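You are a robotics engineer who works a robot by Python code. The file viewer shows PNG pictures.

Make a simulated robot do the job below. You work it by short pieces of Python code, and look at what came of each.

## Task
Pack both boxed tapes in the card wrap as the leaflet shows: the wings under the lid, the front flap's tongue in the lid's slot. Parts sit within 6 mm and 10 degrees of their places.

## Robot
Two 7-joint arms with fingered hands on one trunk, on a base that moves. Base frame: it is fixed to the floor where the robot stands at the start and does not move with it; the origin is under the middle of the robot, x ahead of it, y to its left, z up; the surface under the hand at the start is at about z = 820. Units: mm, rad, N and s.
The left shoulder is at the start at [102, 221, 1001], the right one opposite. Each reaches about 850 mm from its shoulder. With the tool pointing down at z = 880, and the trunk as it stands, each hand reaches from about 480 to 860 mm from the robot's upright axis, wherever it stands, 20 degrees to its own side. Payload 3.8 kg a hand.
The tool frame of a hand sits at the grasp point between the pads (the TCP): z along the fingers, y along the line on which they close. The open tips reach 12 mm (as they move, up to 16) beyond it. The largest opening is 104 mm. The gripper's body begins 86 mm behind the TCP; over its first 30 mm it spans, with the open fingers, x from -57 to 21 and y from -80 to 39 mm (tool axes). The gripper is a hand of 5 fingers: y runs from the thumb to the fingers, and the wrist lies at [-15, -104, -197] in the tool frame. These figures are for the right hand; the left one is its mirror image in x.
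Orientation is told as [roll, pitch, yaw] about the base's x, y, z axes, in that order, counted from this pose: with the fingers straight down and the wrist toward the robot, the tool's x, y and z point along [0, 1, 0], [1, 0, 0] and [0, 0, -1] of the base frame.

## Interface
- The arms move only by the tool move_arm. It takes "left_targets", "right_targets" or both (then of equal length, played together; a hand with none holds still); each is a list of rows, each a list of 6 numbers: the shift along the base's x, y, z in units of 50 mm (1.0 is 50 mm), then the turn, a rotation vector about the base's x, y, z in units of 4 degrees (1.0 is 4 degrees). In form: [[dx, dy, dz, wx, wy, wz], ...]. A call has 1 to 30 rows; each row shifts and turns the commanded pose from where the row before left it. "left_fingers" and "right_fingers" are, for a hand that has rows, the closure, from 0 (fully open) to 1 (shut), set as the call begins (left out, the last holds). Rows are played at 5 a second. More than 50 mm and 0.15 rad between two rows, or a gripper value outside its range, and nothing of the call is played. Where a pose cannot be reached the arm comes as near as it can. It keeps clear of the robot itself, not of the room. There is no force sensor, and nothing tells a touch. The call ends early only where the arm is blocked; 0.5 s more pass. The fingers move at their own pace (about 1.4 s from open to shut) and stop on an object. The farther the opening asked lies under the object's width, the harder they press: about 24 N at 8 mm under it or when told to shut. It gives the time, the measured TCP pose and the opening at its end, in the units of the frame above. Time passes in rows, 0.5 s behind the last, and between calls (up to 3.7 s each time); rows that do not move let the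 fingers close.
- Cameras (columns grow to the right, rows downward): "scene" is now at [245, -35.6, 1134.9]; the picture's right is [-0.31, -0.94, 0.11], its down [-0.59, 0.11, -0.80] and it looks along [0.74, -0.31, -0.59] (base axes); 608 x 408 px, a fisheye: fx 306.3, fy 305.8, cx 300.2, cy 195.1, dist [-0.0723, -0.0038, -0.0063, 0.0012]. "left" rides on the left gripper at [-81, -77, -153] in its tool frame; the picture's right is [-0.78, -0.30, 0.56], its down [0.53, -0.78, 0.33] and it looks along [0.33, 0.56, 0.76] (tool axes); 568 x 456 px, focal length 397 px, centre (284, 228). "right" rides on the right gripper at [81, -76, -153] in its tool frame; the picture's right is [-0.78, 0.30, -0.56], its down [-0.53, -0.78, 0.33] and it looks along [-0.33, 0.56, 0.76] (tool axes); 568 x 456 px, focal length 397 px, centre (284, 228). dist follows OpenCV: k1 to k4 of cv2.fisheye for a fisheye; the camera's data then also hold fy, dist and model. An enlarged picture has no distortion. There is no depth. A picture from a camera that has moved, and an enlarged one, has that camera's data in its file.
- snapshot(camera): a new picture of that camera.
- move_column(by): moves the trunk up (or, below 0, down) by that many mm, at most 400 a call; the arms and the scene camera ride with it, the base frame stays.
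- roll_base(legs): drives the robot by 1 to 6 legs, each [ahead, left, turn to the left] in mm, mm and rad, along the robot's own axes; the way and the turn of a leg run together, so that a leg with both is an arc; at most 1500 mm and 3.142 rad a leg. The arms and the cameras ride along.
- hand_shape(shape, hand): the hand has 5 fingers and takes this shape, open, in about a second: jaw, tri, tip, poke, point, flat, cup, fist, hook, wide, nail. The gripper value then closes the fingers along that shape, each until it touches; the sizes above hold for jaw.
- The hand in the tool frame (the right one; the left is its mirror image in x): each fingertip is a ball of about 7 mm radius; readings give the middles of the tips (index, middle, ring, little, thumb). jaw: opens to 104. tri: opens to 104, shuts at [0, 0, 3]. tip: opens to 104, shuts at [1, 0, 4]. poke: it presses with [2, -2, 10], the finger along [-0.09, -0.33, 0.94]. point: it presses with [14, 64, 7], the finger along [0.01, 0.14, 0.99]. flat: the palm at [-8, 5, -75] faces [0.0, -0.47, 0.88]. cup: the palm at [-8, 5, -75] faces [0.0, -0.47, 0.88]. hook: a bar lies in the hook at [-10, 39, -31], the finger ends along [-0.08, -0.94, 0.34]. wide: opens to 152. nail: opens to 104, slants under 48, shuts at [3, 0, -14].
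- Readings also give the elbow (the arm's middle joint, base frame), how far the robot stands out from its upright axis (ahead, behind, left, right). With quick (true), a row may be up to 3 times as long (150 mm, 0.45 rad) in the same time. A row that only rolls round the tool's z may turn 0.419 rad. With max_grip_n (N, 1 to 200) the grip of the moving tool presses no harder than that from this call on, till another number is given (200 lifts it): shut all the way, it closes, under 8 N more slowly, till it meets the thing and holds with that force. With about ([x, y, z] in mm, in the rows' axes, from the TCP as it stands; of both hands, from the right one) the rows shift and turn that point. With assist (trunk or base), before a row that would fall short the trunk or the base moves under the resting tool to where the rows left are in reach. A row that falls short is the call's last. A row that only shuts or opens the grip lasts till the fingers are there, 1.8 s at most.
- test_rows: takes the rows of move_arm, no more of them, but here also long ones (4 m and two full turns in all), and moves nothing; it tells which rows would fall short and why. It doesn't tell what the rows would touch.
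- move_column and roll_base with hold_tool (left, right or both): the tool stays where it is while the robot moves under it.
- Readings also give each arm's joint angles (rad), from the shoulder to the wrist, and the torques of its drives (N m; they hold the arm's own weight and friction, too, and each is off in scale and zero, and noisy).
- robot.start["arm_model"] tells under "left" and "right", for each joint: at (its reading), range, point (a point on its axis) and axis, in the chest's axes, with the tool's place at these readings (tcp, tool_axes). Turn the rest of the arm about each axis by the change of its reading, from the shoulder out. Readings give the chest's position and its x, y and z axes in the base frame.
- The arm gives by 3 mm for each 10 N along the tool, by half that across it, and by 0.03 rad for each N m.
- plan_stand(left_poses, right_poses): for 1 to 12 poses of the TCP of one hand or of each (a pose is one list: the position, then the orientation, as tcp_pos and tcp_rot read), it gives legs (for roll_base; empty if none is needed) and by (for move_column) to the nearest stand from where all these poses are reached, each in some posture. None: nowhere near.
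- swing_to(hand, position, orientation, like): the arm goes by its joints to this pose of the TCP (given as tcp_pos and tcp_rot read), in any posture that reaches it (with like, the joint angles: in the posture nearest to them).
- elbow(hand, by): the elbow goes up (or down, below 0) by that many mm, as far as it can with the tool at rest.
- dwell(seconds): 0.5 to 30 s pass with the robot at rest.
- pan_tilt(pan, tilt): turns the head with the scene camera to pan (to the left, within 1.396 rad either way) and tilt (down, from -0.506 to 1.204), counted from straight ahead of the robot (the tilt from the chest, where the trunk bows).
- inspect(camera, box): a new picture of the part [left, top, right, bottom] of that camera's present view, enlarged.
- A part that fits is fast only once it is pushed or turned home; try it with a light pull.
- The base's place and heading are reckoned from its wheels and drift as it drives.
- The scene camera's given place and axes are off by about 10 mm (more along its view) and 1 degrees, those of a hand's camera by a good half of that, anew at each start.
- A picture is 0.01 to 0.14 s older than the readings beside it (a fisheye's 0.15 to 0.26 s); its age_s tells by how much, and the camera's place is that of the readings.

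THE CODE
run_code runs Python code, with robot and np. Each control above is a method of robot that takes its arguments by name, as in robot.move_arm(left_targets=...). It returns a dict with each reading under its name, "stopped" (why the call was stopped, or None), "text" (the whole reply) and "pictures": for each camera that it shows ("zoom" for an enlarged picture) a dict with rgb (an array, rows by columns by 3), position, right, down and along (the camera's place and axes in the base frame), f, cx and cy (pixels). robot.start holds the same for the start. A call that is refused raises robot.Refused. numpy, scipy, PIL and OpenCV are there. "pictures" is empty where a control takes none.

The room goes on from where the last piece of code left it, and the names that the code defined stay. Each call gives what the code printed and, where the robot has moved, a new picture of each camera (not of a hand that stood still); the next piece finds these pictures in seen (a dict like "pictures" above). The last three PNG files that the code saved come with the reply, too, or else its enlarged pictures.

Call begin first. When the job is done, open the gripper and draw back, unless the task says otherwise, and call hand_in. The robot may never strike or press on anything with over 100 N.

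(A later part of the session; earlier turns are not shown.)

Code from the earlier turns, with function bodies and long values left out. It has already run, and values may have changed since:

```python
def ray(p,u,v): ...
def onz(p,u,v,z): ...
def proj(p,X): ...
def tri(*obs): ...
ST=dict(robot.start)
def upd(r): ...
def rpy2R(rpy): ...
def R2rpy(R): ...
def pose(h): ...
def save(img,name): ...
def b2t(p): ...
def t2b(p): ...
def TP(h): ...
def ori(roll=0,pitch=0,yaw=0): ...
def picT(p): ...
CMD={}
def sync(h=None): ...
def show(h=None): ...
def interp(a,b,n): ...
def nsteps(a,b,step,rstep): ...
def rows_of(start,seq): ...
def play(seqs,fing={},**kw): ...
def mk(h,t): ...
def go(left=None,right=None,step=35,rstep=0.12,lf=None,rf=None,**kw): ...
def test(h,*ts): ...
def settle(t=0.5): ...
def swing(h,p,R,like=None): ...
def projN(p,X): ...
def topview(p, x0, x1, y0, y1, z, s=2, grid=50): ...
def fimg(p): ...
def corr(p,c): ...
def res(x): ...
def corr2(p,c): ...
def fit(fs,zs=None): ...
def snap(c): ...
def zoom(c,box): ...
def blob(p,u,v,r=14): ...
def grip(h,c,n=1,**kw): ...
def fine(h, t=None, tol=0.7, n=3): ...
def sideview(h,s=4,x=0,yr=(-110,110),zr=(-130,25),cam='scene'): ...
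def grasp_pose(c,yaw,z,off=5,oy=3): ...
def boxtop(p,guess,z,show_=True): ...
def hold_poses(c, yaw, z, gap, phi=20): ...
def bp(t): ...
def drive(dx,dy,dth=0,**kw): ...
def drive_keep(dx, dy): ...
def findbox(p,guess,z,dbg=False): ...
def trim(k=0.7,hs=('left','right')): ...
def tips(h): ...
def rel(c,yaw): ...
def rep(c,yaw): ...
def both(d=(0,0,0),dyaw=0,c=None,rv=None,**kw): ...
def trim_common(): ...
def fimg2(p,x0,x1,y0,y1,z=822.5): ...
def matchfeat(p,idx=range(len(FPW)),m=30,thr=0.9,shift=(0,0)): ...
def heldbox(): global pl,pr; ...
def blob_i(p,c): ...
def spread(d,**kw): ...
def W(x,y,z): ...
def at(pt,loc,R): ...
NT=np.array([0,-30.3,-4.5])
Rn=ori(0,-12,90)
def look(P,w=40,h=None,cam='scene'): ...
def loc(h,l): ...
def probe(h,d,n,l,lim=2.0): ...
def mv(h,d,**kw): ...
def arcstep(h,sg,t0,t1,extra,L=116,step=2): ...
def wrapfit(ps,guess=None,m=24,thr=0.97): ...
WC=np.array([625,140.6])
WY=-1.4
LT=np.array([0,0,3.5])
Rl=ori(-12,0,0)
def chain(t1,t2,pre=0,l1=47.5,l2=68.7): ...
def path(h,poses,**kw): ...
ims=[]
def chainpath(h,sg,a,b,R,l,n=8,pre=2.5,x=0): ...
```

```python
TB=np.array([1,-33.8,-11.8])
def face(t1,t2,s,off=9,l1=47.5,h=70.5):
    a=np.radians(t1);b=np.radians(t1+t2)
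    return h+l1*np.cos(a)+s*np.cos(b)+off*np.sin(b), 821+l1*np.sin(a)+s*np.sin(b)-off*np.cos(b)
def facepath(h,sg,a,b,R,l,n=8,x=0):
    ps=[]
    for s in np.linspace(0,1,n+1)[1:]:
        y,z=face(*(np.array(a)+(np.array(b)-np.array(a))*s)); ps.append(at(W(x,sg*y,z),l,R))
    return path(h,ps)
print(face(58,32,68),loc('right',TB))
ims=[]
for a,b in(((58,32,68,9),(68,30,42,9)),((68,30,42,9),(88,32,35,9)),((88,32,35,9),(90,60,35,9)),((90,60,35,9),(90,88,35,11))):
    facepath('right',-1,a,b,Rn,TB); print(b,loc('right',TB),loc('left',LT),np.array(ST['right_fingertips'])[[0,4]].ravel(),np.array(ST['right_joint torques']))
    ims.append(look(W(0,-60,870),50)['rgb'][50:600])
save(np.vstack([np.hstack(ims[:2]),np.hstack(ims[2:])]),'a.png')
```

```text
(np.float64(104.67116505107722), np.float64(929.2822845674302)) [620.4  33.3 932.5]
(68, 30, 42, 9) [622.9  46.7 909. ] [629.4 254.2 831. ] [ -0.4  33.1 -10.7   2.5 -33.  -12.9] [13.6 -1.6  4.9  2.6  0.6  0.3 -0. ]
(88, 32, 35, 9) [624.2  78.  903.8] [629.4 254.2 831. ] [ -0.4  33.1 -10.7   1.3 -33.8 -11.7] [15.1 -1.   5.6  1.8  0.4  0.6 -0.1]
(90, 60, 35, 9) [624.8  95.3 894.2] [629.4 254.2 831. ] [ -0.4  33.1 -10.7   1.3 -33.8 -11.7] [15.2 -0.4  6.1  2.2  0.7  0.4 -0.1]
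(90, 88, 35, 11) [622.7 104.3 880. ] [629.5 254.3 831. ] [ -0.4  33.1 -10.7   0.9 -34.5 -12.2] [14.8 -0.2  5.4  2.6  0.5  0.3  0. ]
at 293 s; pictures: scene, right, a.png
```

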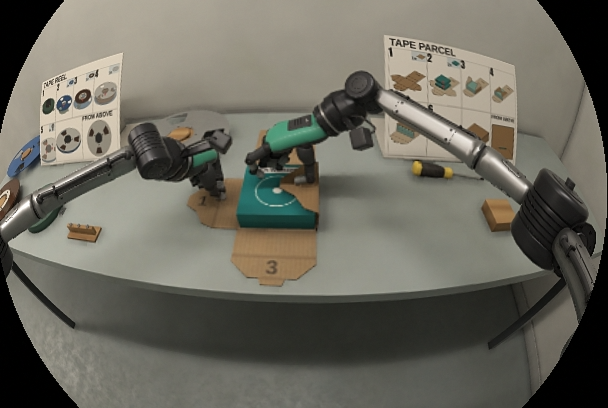

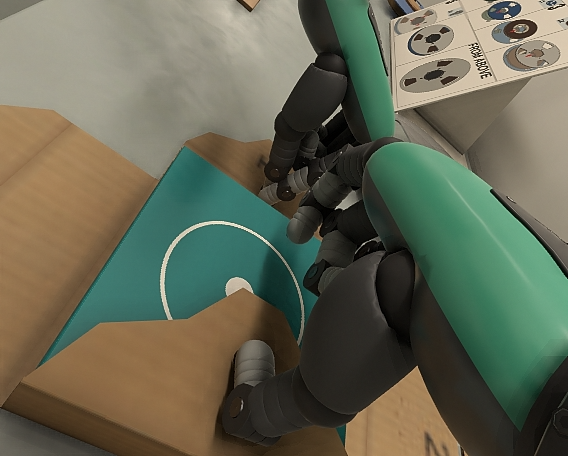

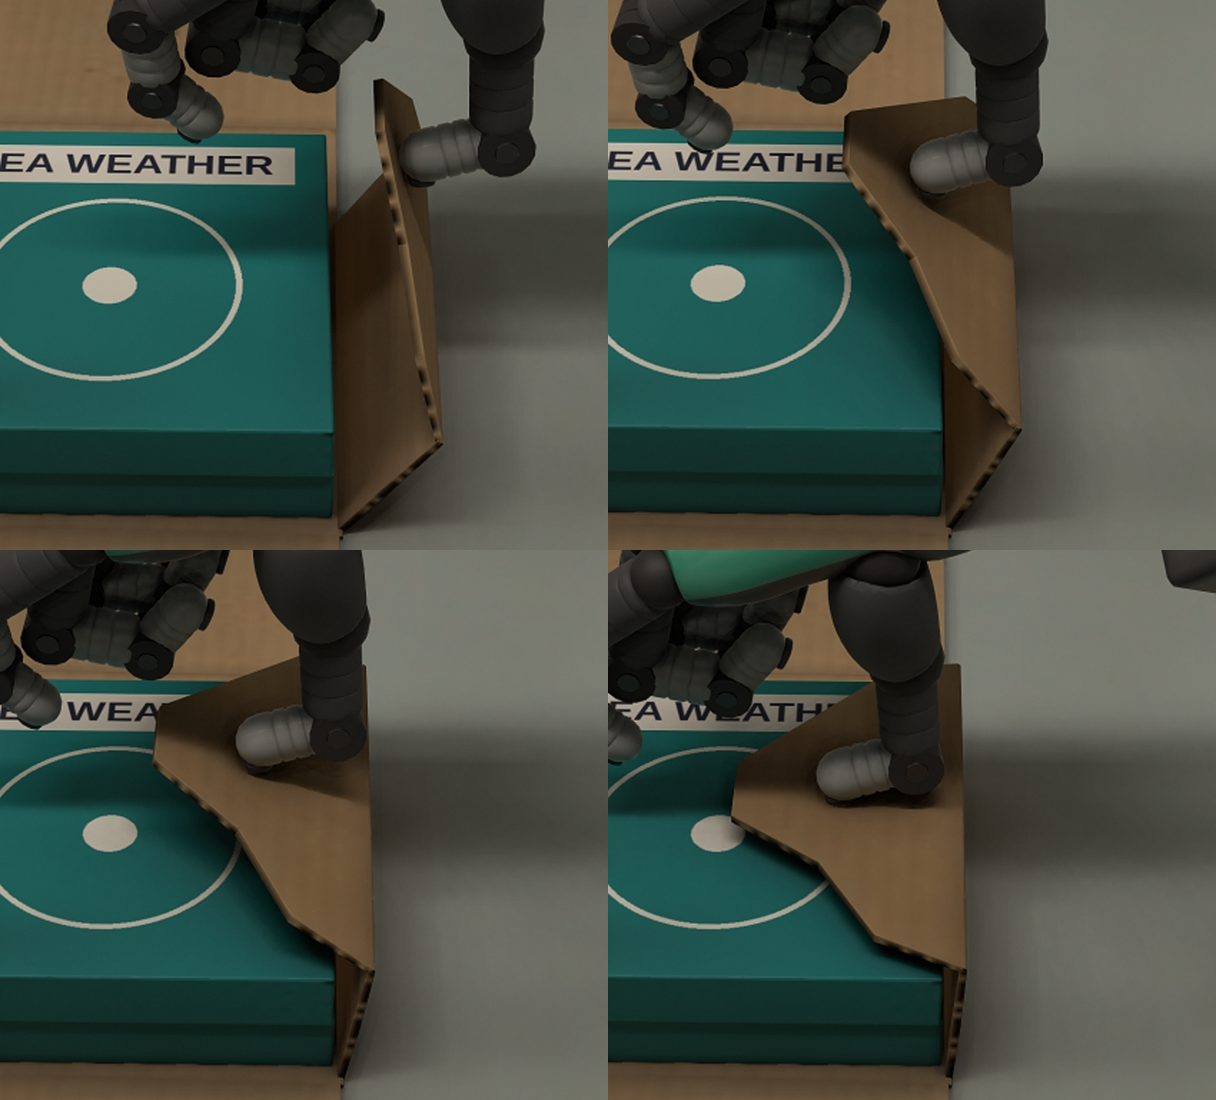

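```python
ims=[]
mv('right',[0,4,-4],step=1.5); settle(2); print(loc('right',TB),np.array(ST['right_joint torques'])); ims.append(look(W(0,-60,870),50)['rgb'][50:600])
for d in((0,-4,14),(0,-10,20),(0,-25,25)):
    mv('right',d,step=4); print(loc('right',TB)); ims.append(look(W(0,-60,870),50)['rgb'][50:600])
save(np.vstack([np.hstack(ims[:2]),np.hstack(ims[2:])]),'a.png')
```

```text
[623.4 108.  876.5] [15.4 -0.7  5.8  2.1  0.6  0.5 -0.1]
[623.7 102.2 888.5]
[624.4  92.6 910.3]
[624.5  68.6 935.3]
at 304 s; pictures: scene, right, a.png
```

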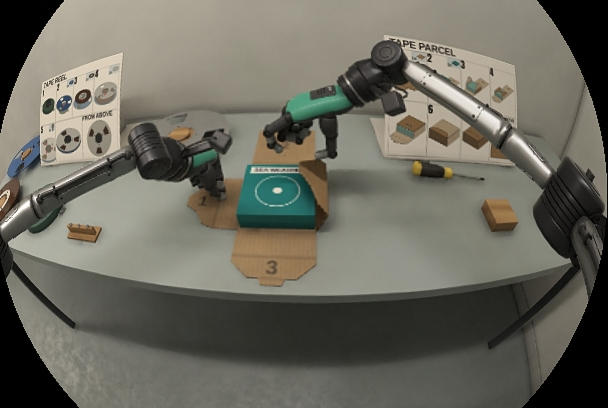

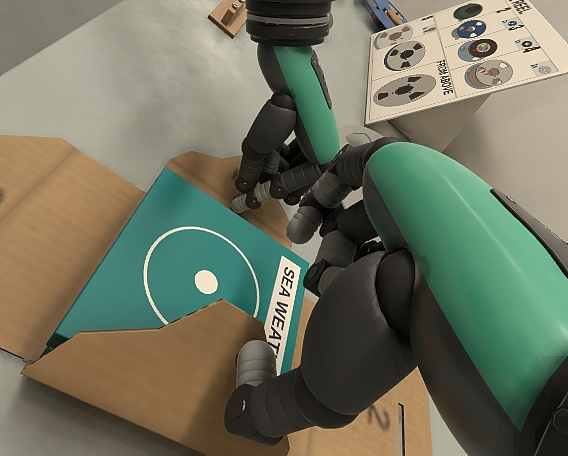

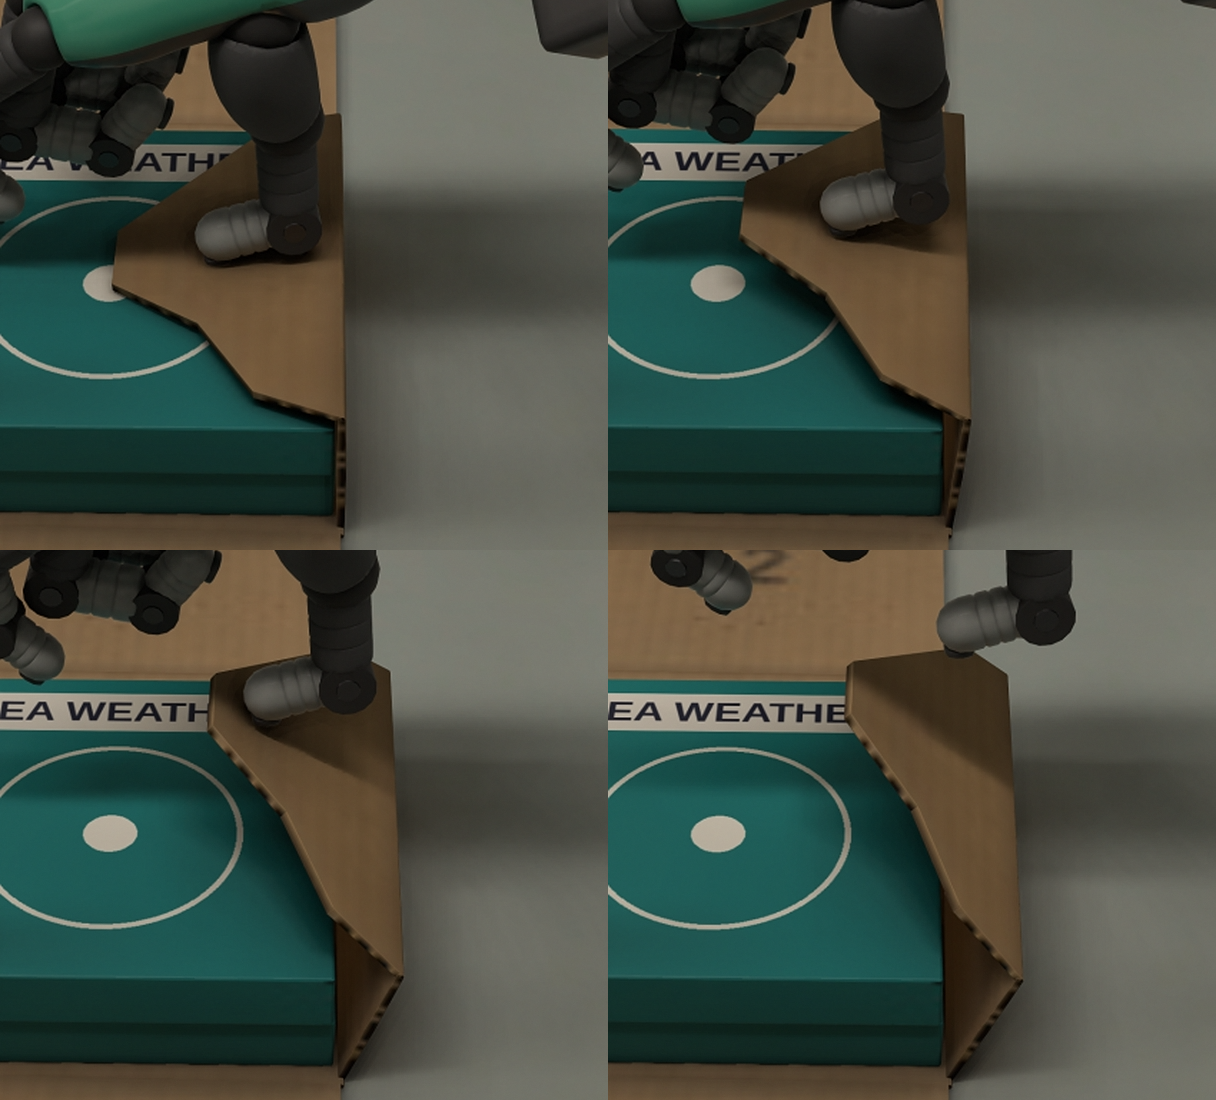

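```python
mv('right',[0,-50,40],step=15); mv('left',[0,0,15],step=4); mv('left',[0,20,90],step=20)
go(right=([600,-30,980],ori(20,0,0)),left=([600,310,960],ori(0,0,-30)))
upd(robot.hand_shape(shape='tip',hand='right')); grip('right',0.3,2)
upd(robot.hand_shape(shape='nail',hand='left')); grip('left',0.5,2); print(ST['left_fingertips'],ST['right_fingertips']); trim()
Rnl=ori(0,-12,-90+WY); Rs=ori(35,0,WY)
print(test('left',at(W(0,196,880),NT,Rnl),at(W(0,196,820),NT,Rnl)))
print(test('right',at(W(0,-110,880),LT,Rs),at(W(0,-84,828),LT,Rs)))
pl=snap('left');pr=snap('right'); print(findbox(pl,WC,861.5),findbox(pr,WC,861.5))
save(np.hstack([topview(p,440,920,-60,360,822.5) for p in(pl,pr)]),'a.png')
```

```text
[[0.1, 32.9, -11.0], [8.8, -3.6, -47.2], [24.5, -7.4, -55.0], [36.0, -7.8, -62.0], [0.2, -33.2, -11.6]] [[-0.5, 43.2, 3.7], [-9.5, -3.3, -47.2], [-24.9, -7.7, -54.7], [-37.2, -8.2, -61.3], [-0.4, -43.9, 2.8]]
every row is in reach
left fingertips at the last pose, as now bent (base frame): [[817.0, 270.0, 840.0], [841.0, 308.0, 868.0], [857.0, 307.0, 875.0], [868.0, 305.0, 882.0], [840.0, 332.0, 828.0]]
every row is in reach
right fingertips at the last pose, as now bent (base frame): [[780.0, 49.0, 827.0], [723.0, 31.0, 863.0], [714.0, 16.0, 861.0], [709.0, 4.0, 859.0], [698.0, 79.0, 828.0]]
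(array([626.2, 139. ]), np.float64(-0.867355028231379)) (array([625.2, 139.7]), np.float64(-0.7361825774435655))
at 319 s; pictures: scene, right, left, a.png
```

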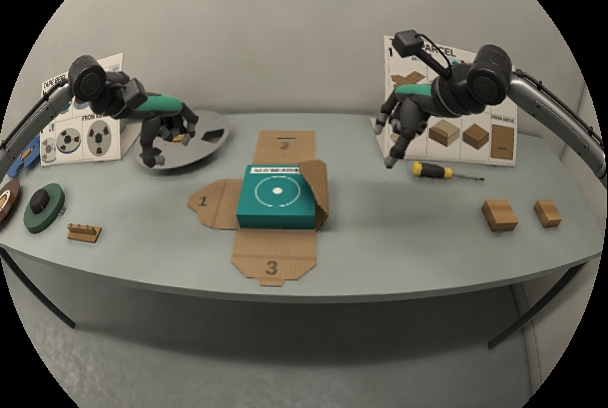

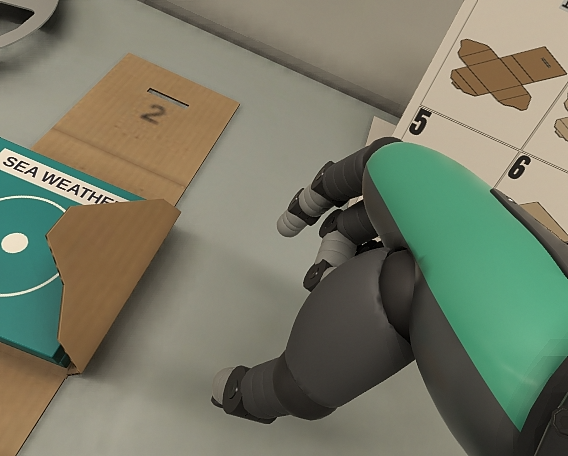

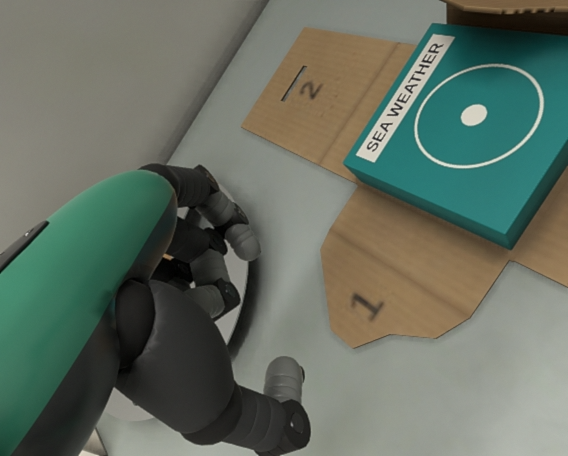

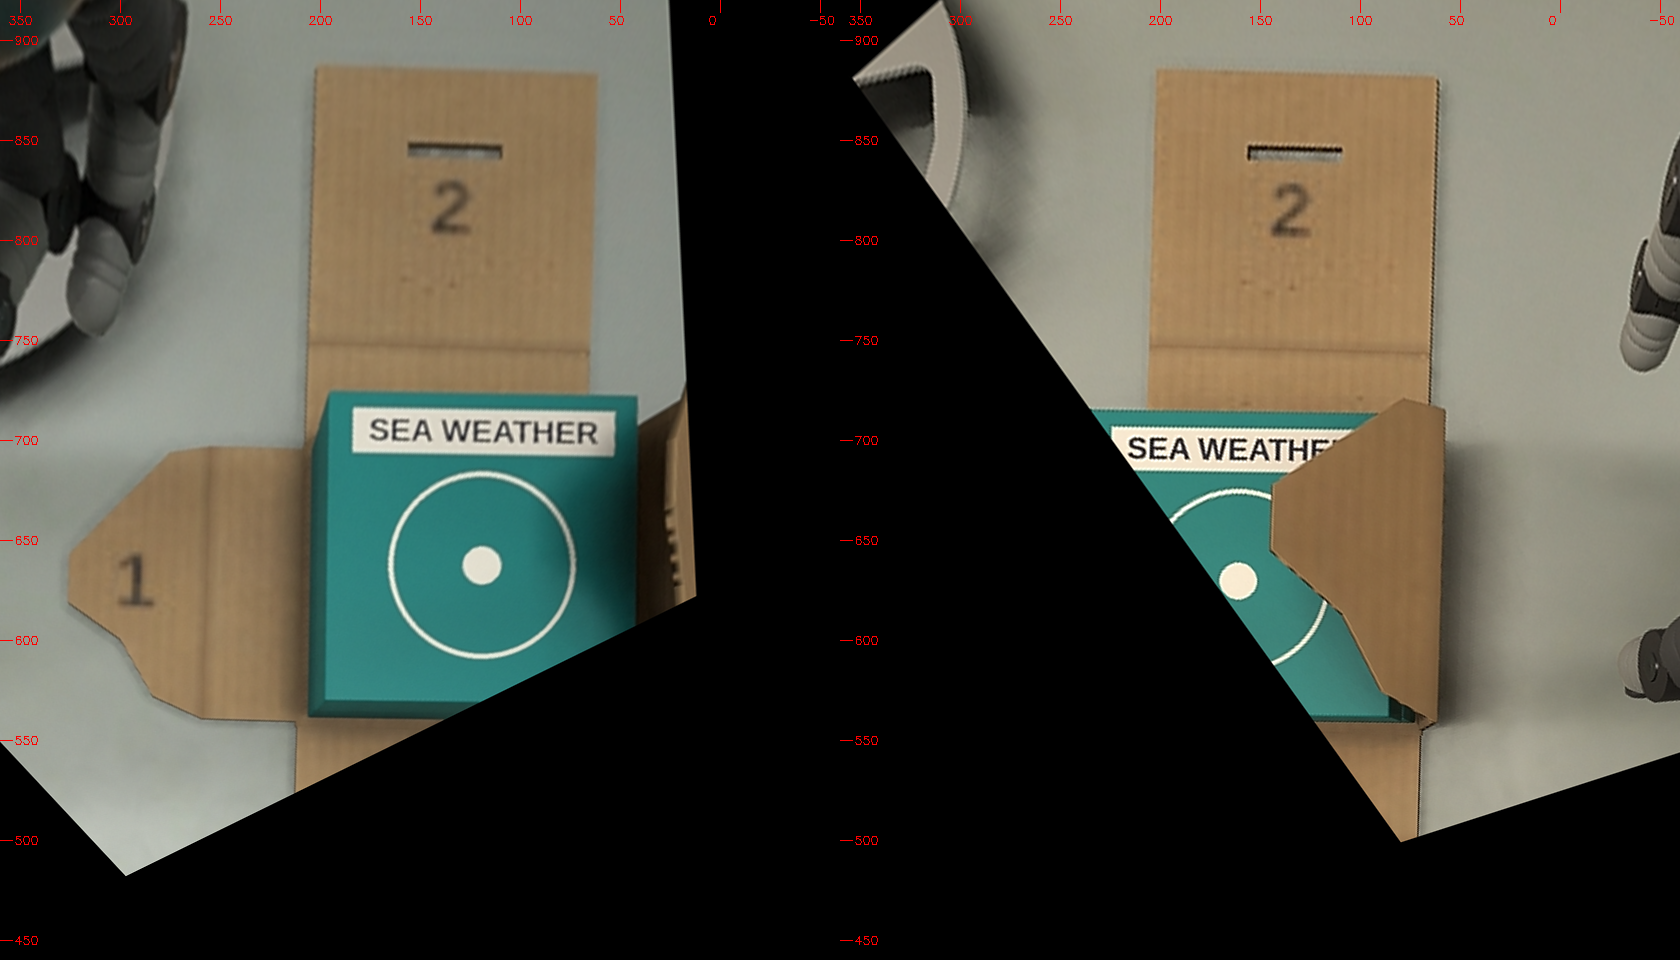

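```python
WC=np.array([625.7,139.5]); WY=-1.5
go(left=at(W(0,197,870),NT,Rnl),right=at(W(0,-115,870),LT,Rs)); trim(0.6)
go(left=at(W(0,197,826),NT,Rnl),right=at(W(0,-100,830),LT,Rs),step=6); trim(0.5)
go(right=at(W(0,-83,828.5),LT,Rs),step=3); print(tips('right')[[0,4]],W(0,-83,828.5))
probe('left',[0,0,-1],9,NT,1.2)
zn=(CMD['left'][0]+Rnl@NT)[2]+0.5
for y in(191,188,186,184):
    go(left=at(W(0,y,zn),NT,Rnl),step=2); print(y,loc('left',NT),loc('right',LT),np.array(ST['left_fingertips'])[[0,4]].ravel(),np.array(ST['left_joint torques']),np.array(ST['right_joint torques']))
z=look(W(0,180,822),20);z=look(W(0,-70,840),30)
```

```text
[[667.3  56.1 828.7]
 [579.5  58.3 829.6]] [623.5  56.5 828.5]
[631.3 336.5 824.9] [631.2 335.5 823.8] -1.1 [  0.1  32.9 -11.    0.2 -33.2 -11.6] [22.5  3.   4.2  3.   0.9  0.3  0.1]
[631.3 336.5 823.9] [630.7 336.2 822. ] -1.9 [  0.1  32.9 -11.    0.2 -33.2 -11.6] [22.7  2.3  3.9  2.5  0.9  0.3  0.1]
[631.3 336.5 822.9] [631.5 336.7 822.1] -0.8 [  0.1  32.9 -11.    0.2 -33.2 -11.6] [22.5  2.8  4.2  2.4  0.9  0.3  0. ]
[631.3 336.5 821.9] [631.5 336.7 822. ] 0.1 [  0.1  32.9 -11.    0.2 -33.2 -11.6] [22.   2.4  4.3  2.   0.9  0.2  0. ]
[631.3 336.5 820.9] [631.5 336.9 821.6] 0.7 [  0.1  32.9 -11.    0.2 -33.2 -11.6] [21.5  2.4  4.1  2.6  0.7  0.3  0. ]
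[631.3 336.5 819.9] [630.8 336.7 822.2] 2.2 [  0.1  32.9 -11.    0.2 -33.2 -11.6] [20.3  2.5  3.   2.8  0.5  0.3  0.1]
191 [630.2 330.5 821.8] [622.2  57.4 827.3] [  0.1  32.9 -11.    0.2 -33.2 -11.6] [21.1  2.3  3.3  3.   0.8  0.5  0.1] [11.6 -0.   6.2  2.3 -0.2  0.7 -0.1]
188 [631.  328.2 821.9] [622.3  57.6 827.2] [  0.1  32.9 -11.    0.2 -33.2 -11.6] [20.3  1.5  3.7  3.9  1.1  0.2  0.2] [12.5  0.1  6.1  2.6 -0.   0.8 -0.1]
186 [630.3 327.7 819.5] [622.1  57.6 827.2] [  0.1  32.9 -11.    0.2 -33.2 -11.6] [19.8  0.7  3.5  4.8  1.4  0.2  0.1] [12.4 -0.3  6.4  2.8 -0.1  0.8 -0.1]
184 [631.3 325.3 822.4] [622.4  57.2 827.3] [  0.1  32.9 -11.   -1.4 -34.7 -12.6] [19.6 -0.2  3.4  5.1  1.5 -0.1  0.3] [12.4 -0.7  6.3  3.2  0.1  0.9 -0. ]
at 332 s; pictures: scene, right, left, 573_zoom.png, 576_zoom.png
```

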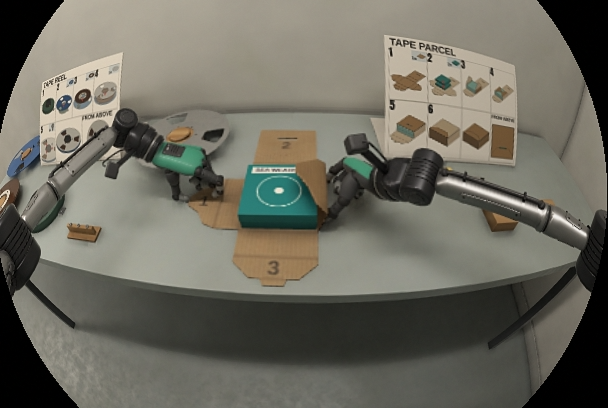

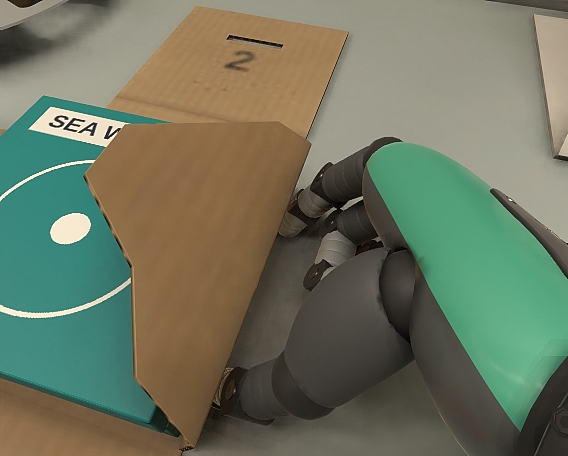

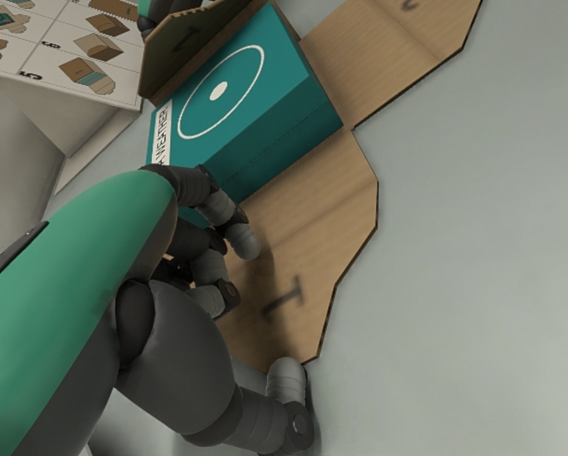

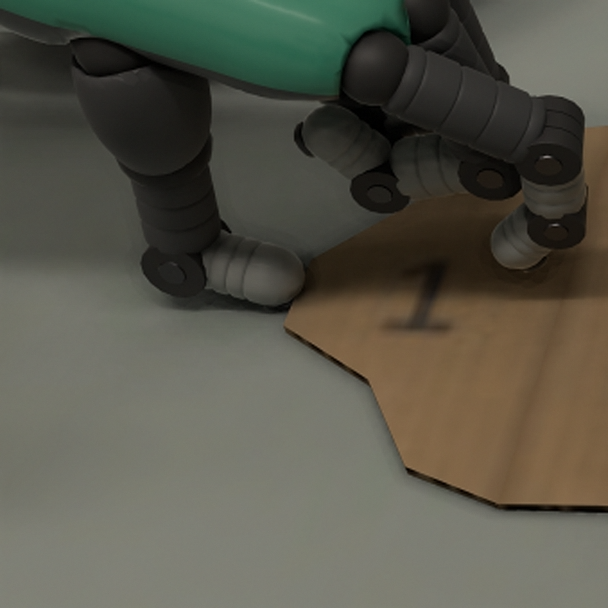

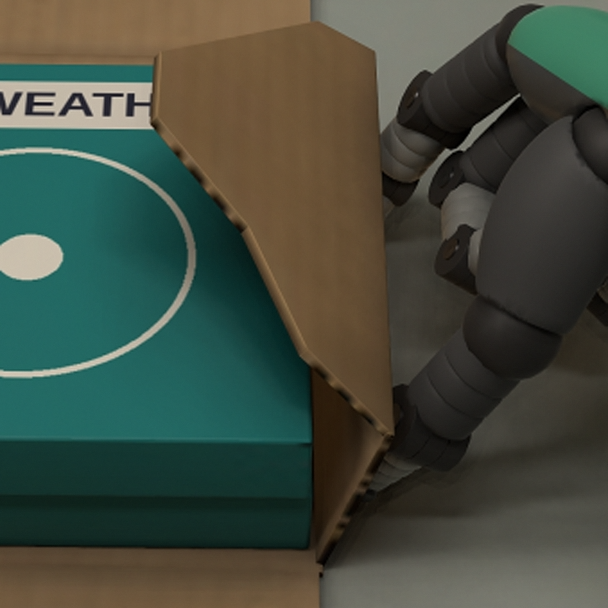

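```python
WC=np.array([625.7,138.3])
ims=[]
for a,b in(((0,0),(4,4)),((4,4),(10,10)),((10,10),(20,20)),((20,20),(30,27)),((30,27),(42,30)),((42,30),(55,32))):
    chainpath('left',1,a,b,Rnl,NT); print(b,loc('left',NT),loc('right',LT),np.array(ST['left_fingertips'])[[0,4]].ravel(),np.array(ST['left_joint torques']))
    ims.append(look(W(0,110,870),50)['rgb'][100:600])
save(np.vstack([np.hstack(ims[:3]),np.hstack(ims[3:])]),'a.png')
```

```text
(4, 4) [630.2 323.4 834.1] [625.   54.3 828.4] [  0.1  32.9 -11.   -3.4 -34.5 -12.8] [23.4  0.2  4.3  4.7  1.7  0.3  0.2]
(10, 10) [630.7 320.3 849.9] [624.1  54.9 829.8] [  0.1  32.9 -11.   -2.5 -33.9 -12.3] [22.1  0.5  4.6  4.6  1.6  0.3  0.2]
(20, 20) [630.2 306.3 880.5] [622.6  56.  828.8] [  0.1  32.9 -11.   -2.5 -33.9 -12.3] [21.1  0.5  4.3  4.3  1.5  0.9  0.1]
(30, 27) [630.1 286.5 900.1] [624.6  56.4 827.9] [  0.1  32.9 -11.   -0.5 -33.2 -12. ] [23.3  1.8  4.4  2.3  0.9  0.5  0. ]
(42, 30) [630.7 266.2 915.1] [624.8  56.6 827.6] [  0.1  32.9 -11.   -0.5 -33.2 -12. ] [23.1  2.2  4.8  2.3  0.9  0.7  0.1]
(55, 32) [627.5 239.8 926.7] [623.8  57.  828. ] [  0.1  32.9 -11.   -0.5 -33.2 -12. ] [23.7  1.9  5.   2.7  0.8  0.7  0.1]
at 344 s; pictures: scene, right, left, a.png
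```

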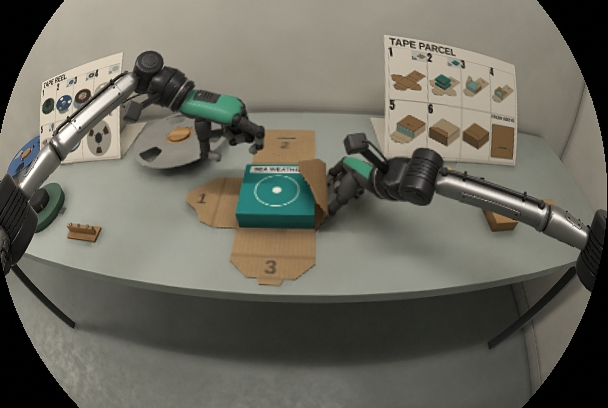

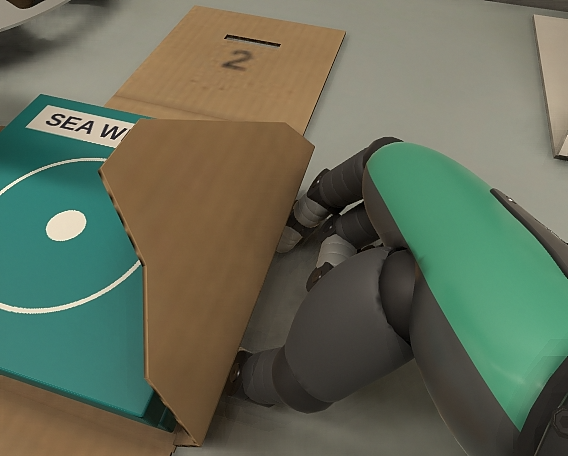

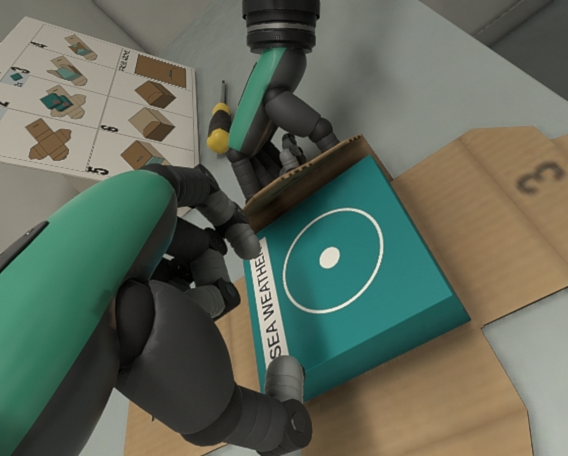

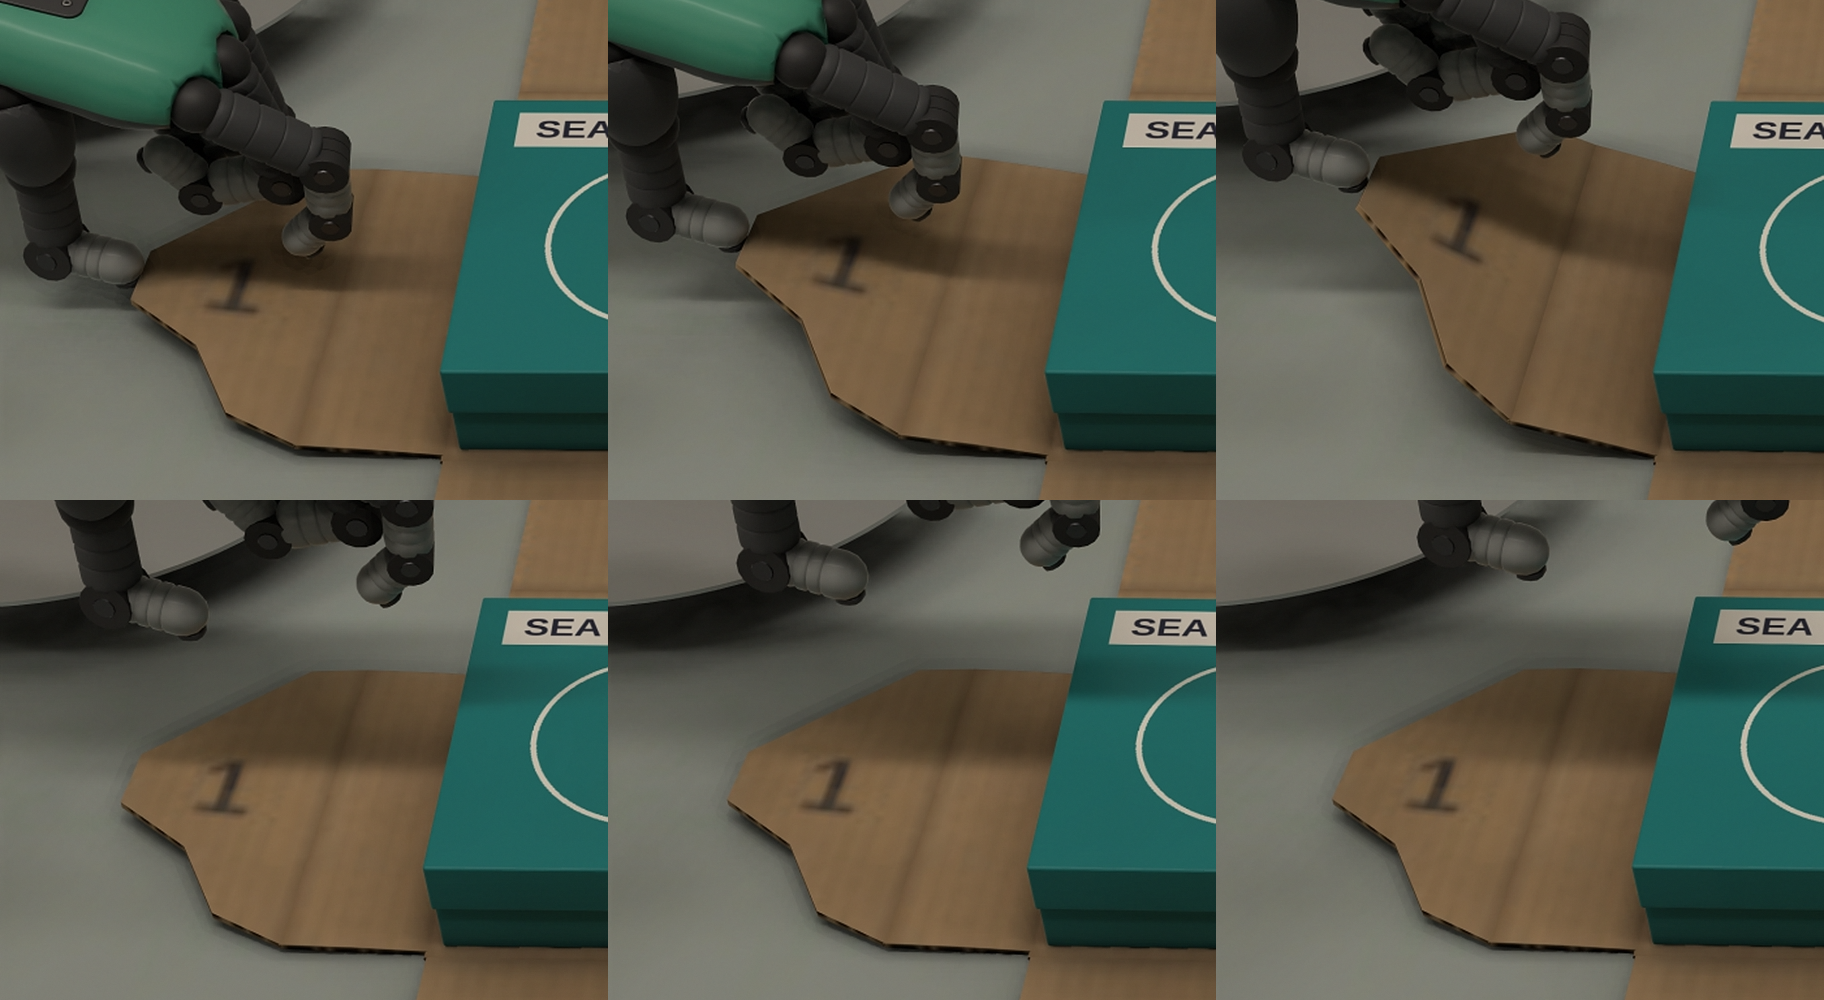

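```python
go(left=at(W(0,205,900),NT,Rnl)); go(left=at(W(0,205,850),NT,Rnl),step=15); trim(0.6,['left']); settle()
pl=snap('left'); pr=snap('right'); print(findbox(pl,WC,861.5),findbox(pr,WC,861.5), ST['right_fingertips'])
save(np.hstack([topview(p,440,920,-60,360,822.5) for p in(pl,pr)]),'a.png')
z=look(W(0,180,822),20)
```

```text
(array([623.8, 138.7]), np.float64(-1.312049520430034)) (array([625.4, 141.3]), np.float64(-0.8916337210057311)) [[1.2, 42.2, 3.9], [-8.2, -4.2, -48.9], [-24.8, -7.1, -55.6], [-35.8, -7.7, -61.7], [1.9, -43.0, 3.1]]
at 347 s; pictures: scene, right, left, a.png
```

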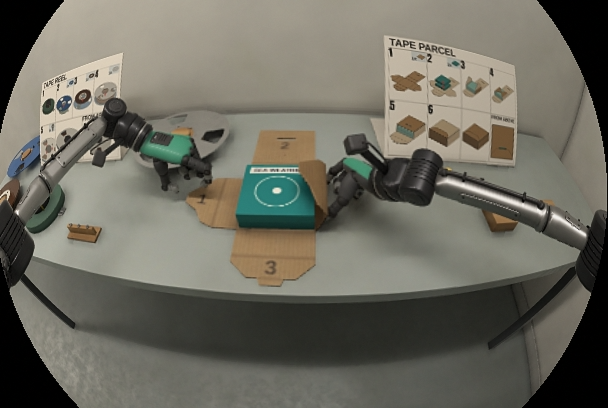

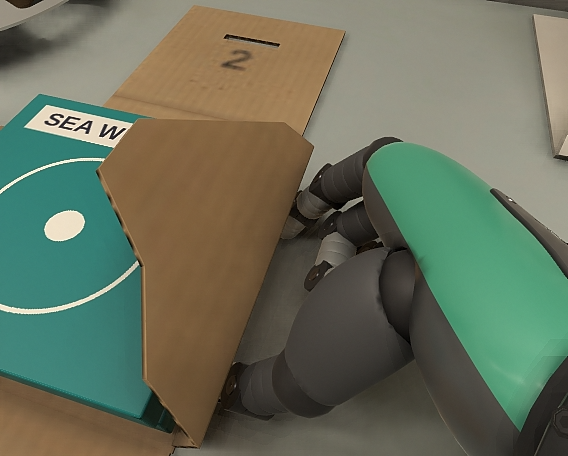

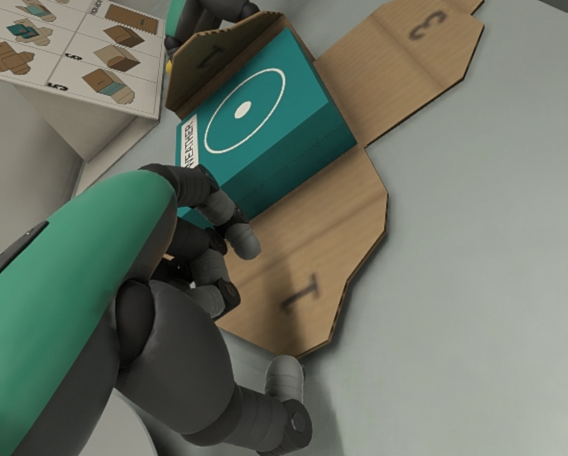

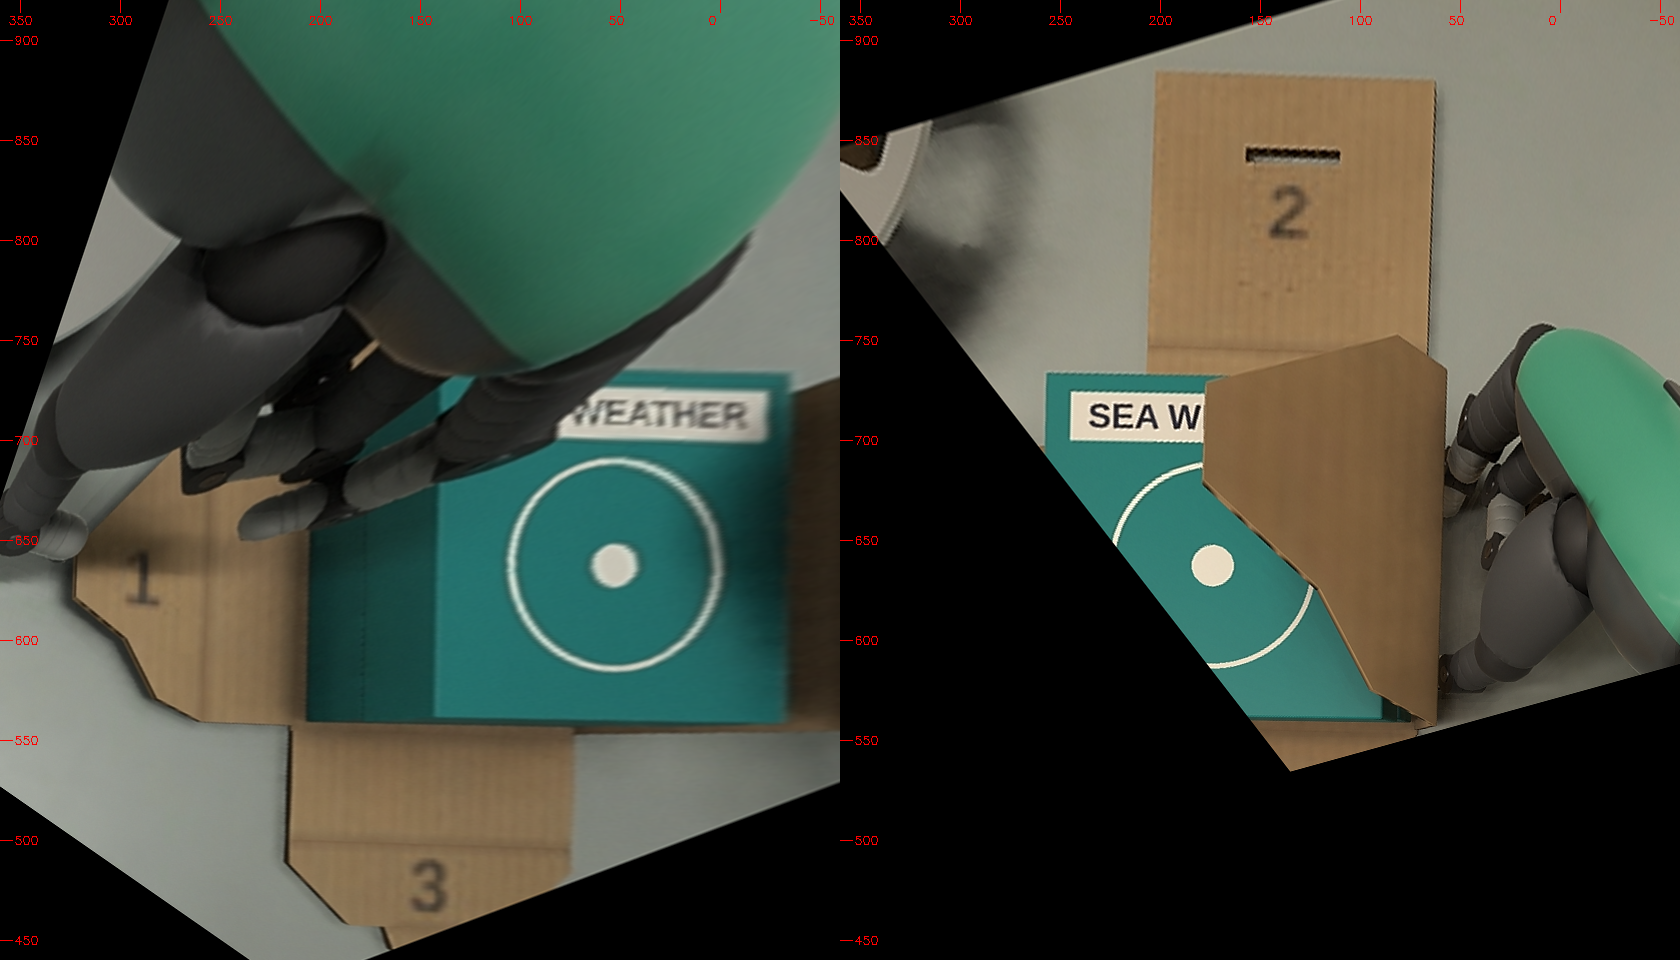

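```python
WC=np.array([625,141.0]); WY=-1.7
go(left=at(W(0,200,826),NT,Rnl),step=6); trim(0.5,['left'])
go(left=at(W(0,199,821.3),NT,Rnl),step=2); print(loc('left',NT))
ims=[]
for y in(192,189,186,183):
    go(left=at(W(0,y,821.3),NT,Rnl),step=2); print(y,loc('left',NT),loc('right',LT),np.array(ST['left_fingertips'])[[0,4]].ravel(),np.array(ST['left_joint torques']))
    ims.append(look(W(0,180,822),20)['rgb'][120:480,100:560])
save(np.vstack([np.hstack(ims[:2]),np.hstack(ims[2:])]),'a.png')
```

```text
[630.  339.8 820.9]
192 [630.4 333.  821. ] [624.   56.8 827.6] [  0.1  32.9 -11.   -0.6 -33.7 -11.7] [22.1  2.7  4.   2.9  0.8  0.4  0.1]
189 [630.8 331.  822.1] [624.   56.8 827.6] [  0.1  32.9 -11.    0.7 -35.  -11.8] [22.4  2.8  4.2  3.1  0.9  0.5  0.2]
186 [630.5 329.4 821.7] [624.1  56.9 827.6] [  0.1  32.9 -11.   -1.1 -34.8 -12.2] [22.2  1.1  4.2  3.5  1.3  0.4  0.1]
183 [631.2 326.2 821.3] [624.   56.6 827.7] [  0.1  32.9 -11.   -0.4 -33.8 -12. ] [22.1  0.7  4.5  4.6  1.6  0.5  0.1]
at 352 s; pictures: scene, left, a.png
```

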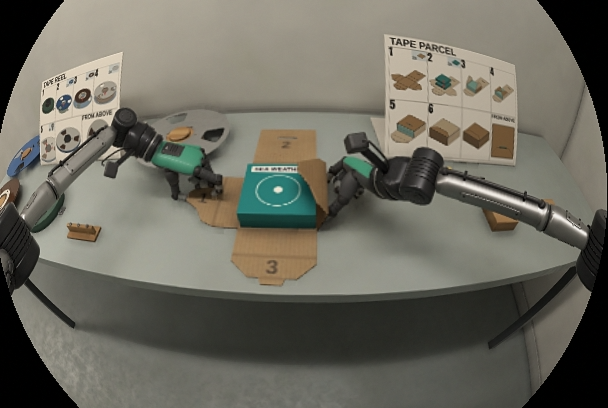

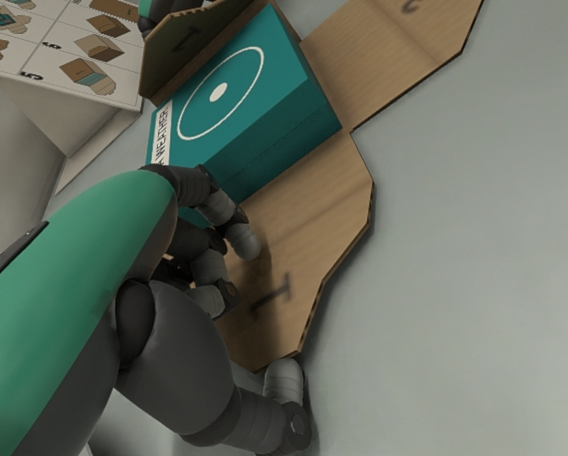

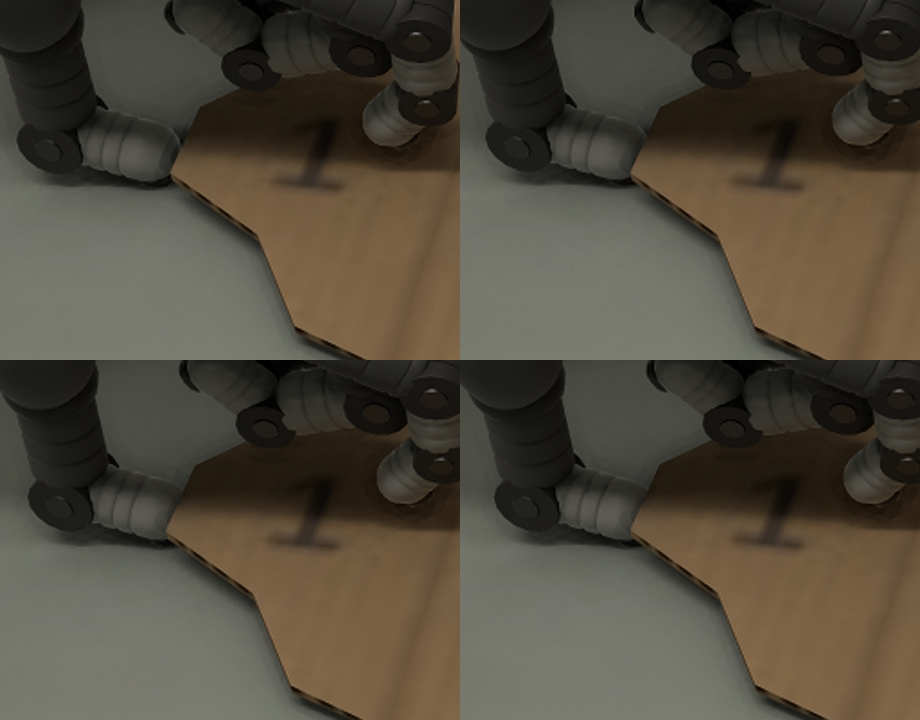

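```python
ims=[]
def ballpath(h,sg,a,b,l,n=8,yaw0=90):
    ps=[]
    for s in np.linspace(0,1,n+1)[1:]:
        t1,t2,pre,tilt=np.array(a)+(np.array(b)-np.array(a))*s
        y,z=chain(t1,t2,pre); ps.append(at(W(0,sg*(y+6.5),z-4),l,ori(0,-tilt,-sg*yaw0+WY)))
    return path(h,ps)
TBL=np.array([-0.5,-33.8,-12])
print(loc('left',TBL),chain(3,3,4))
for a,b in(((3,3,5,12),(8,8,5,22)),((8,8,5,22),(16,16,5,28)),((16,16,5,28),(28,22,8,28))):
    ballpath('left',1,a,b,TBL); print(b,loc('left',TBL),loc('right',LT),np.array(ST['left_fingertips'])[[0,4]].ravel(),np.array(ST['left_joint torques']))
    ims.append(look(W(0,130,860),45)['rgb'][100:600])
save(np.hstack(ims),'a.png'); show('left')
```

```text
[630.8 331.2 827.9] (np.float64(182.28046953116956), np.float64(830.248949494957))
(8, 8, 5, 22) [631.9 326.4 842.3] [623.9  55.5 828.4] [  0.1  32.9 -11.   -1.7 -34.2 -12.8] [23.9  3.6  3.9  3.4  1.1  0.1  0.1]
(16, 16, 5, 28) [629.8 318.  864.1] [623.9  55.5 828.4] [  0.1  32.9 -11.   -1.8 -33.8 -12.5] [23.9  3.5  4.4  4.2  1.2 -0.1  0.2]
(28, 22, 8, 28) [628.6 297.4 886.1] [623.9  55.6 828.4] [  0.1  32.9 -11.   -1.8 -33.2 -12. ] [23.2  1.9  4.2  3.8  1.2  0.5  0.1]
left T [628.1 262.  891.3] rpy [  0.1 -27.9 -91.7] err [-1.  -1.5  0.2] rerr [ 0.1 -0.1  0.1] w 52.6 elb [ 322.8  504.5 1028.8] q [1.29, 0.738, -1.065, 1.063, 2.313, -1.365, -1.48]
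at 358 s; pictures: scene, left, a.png
```

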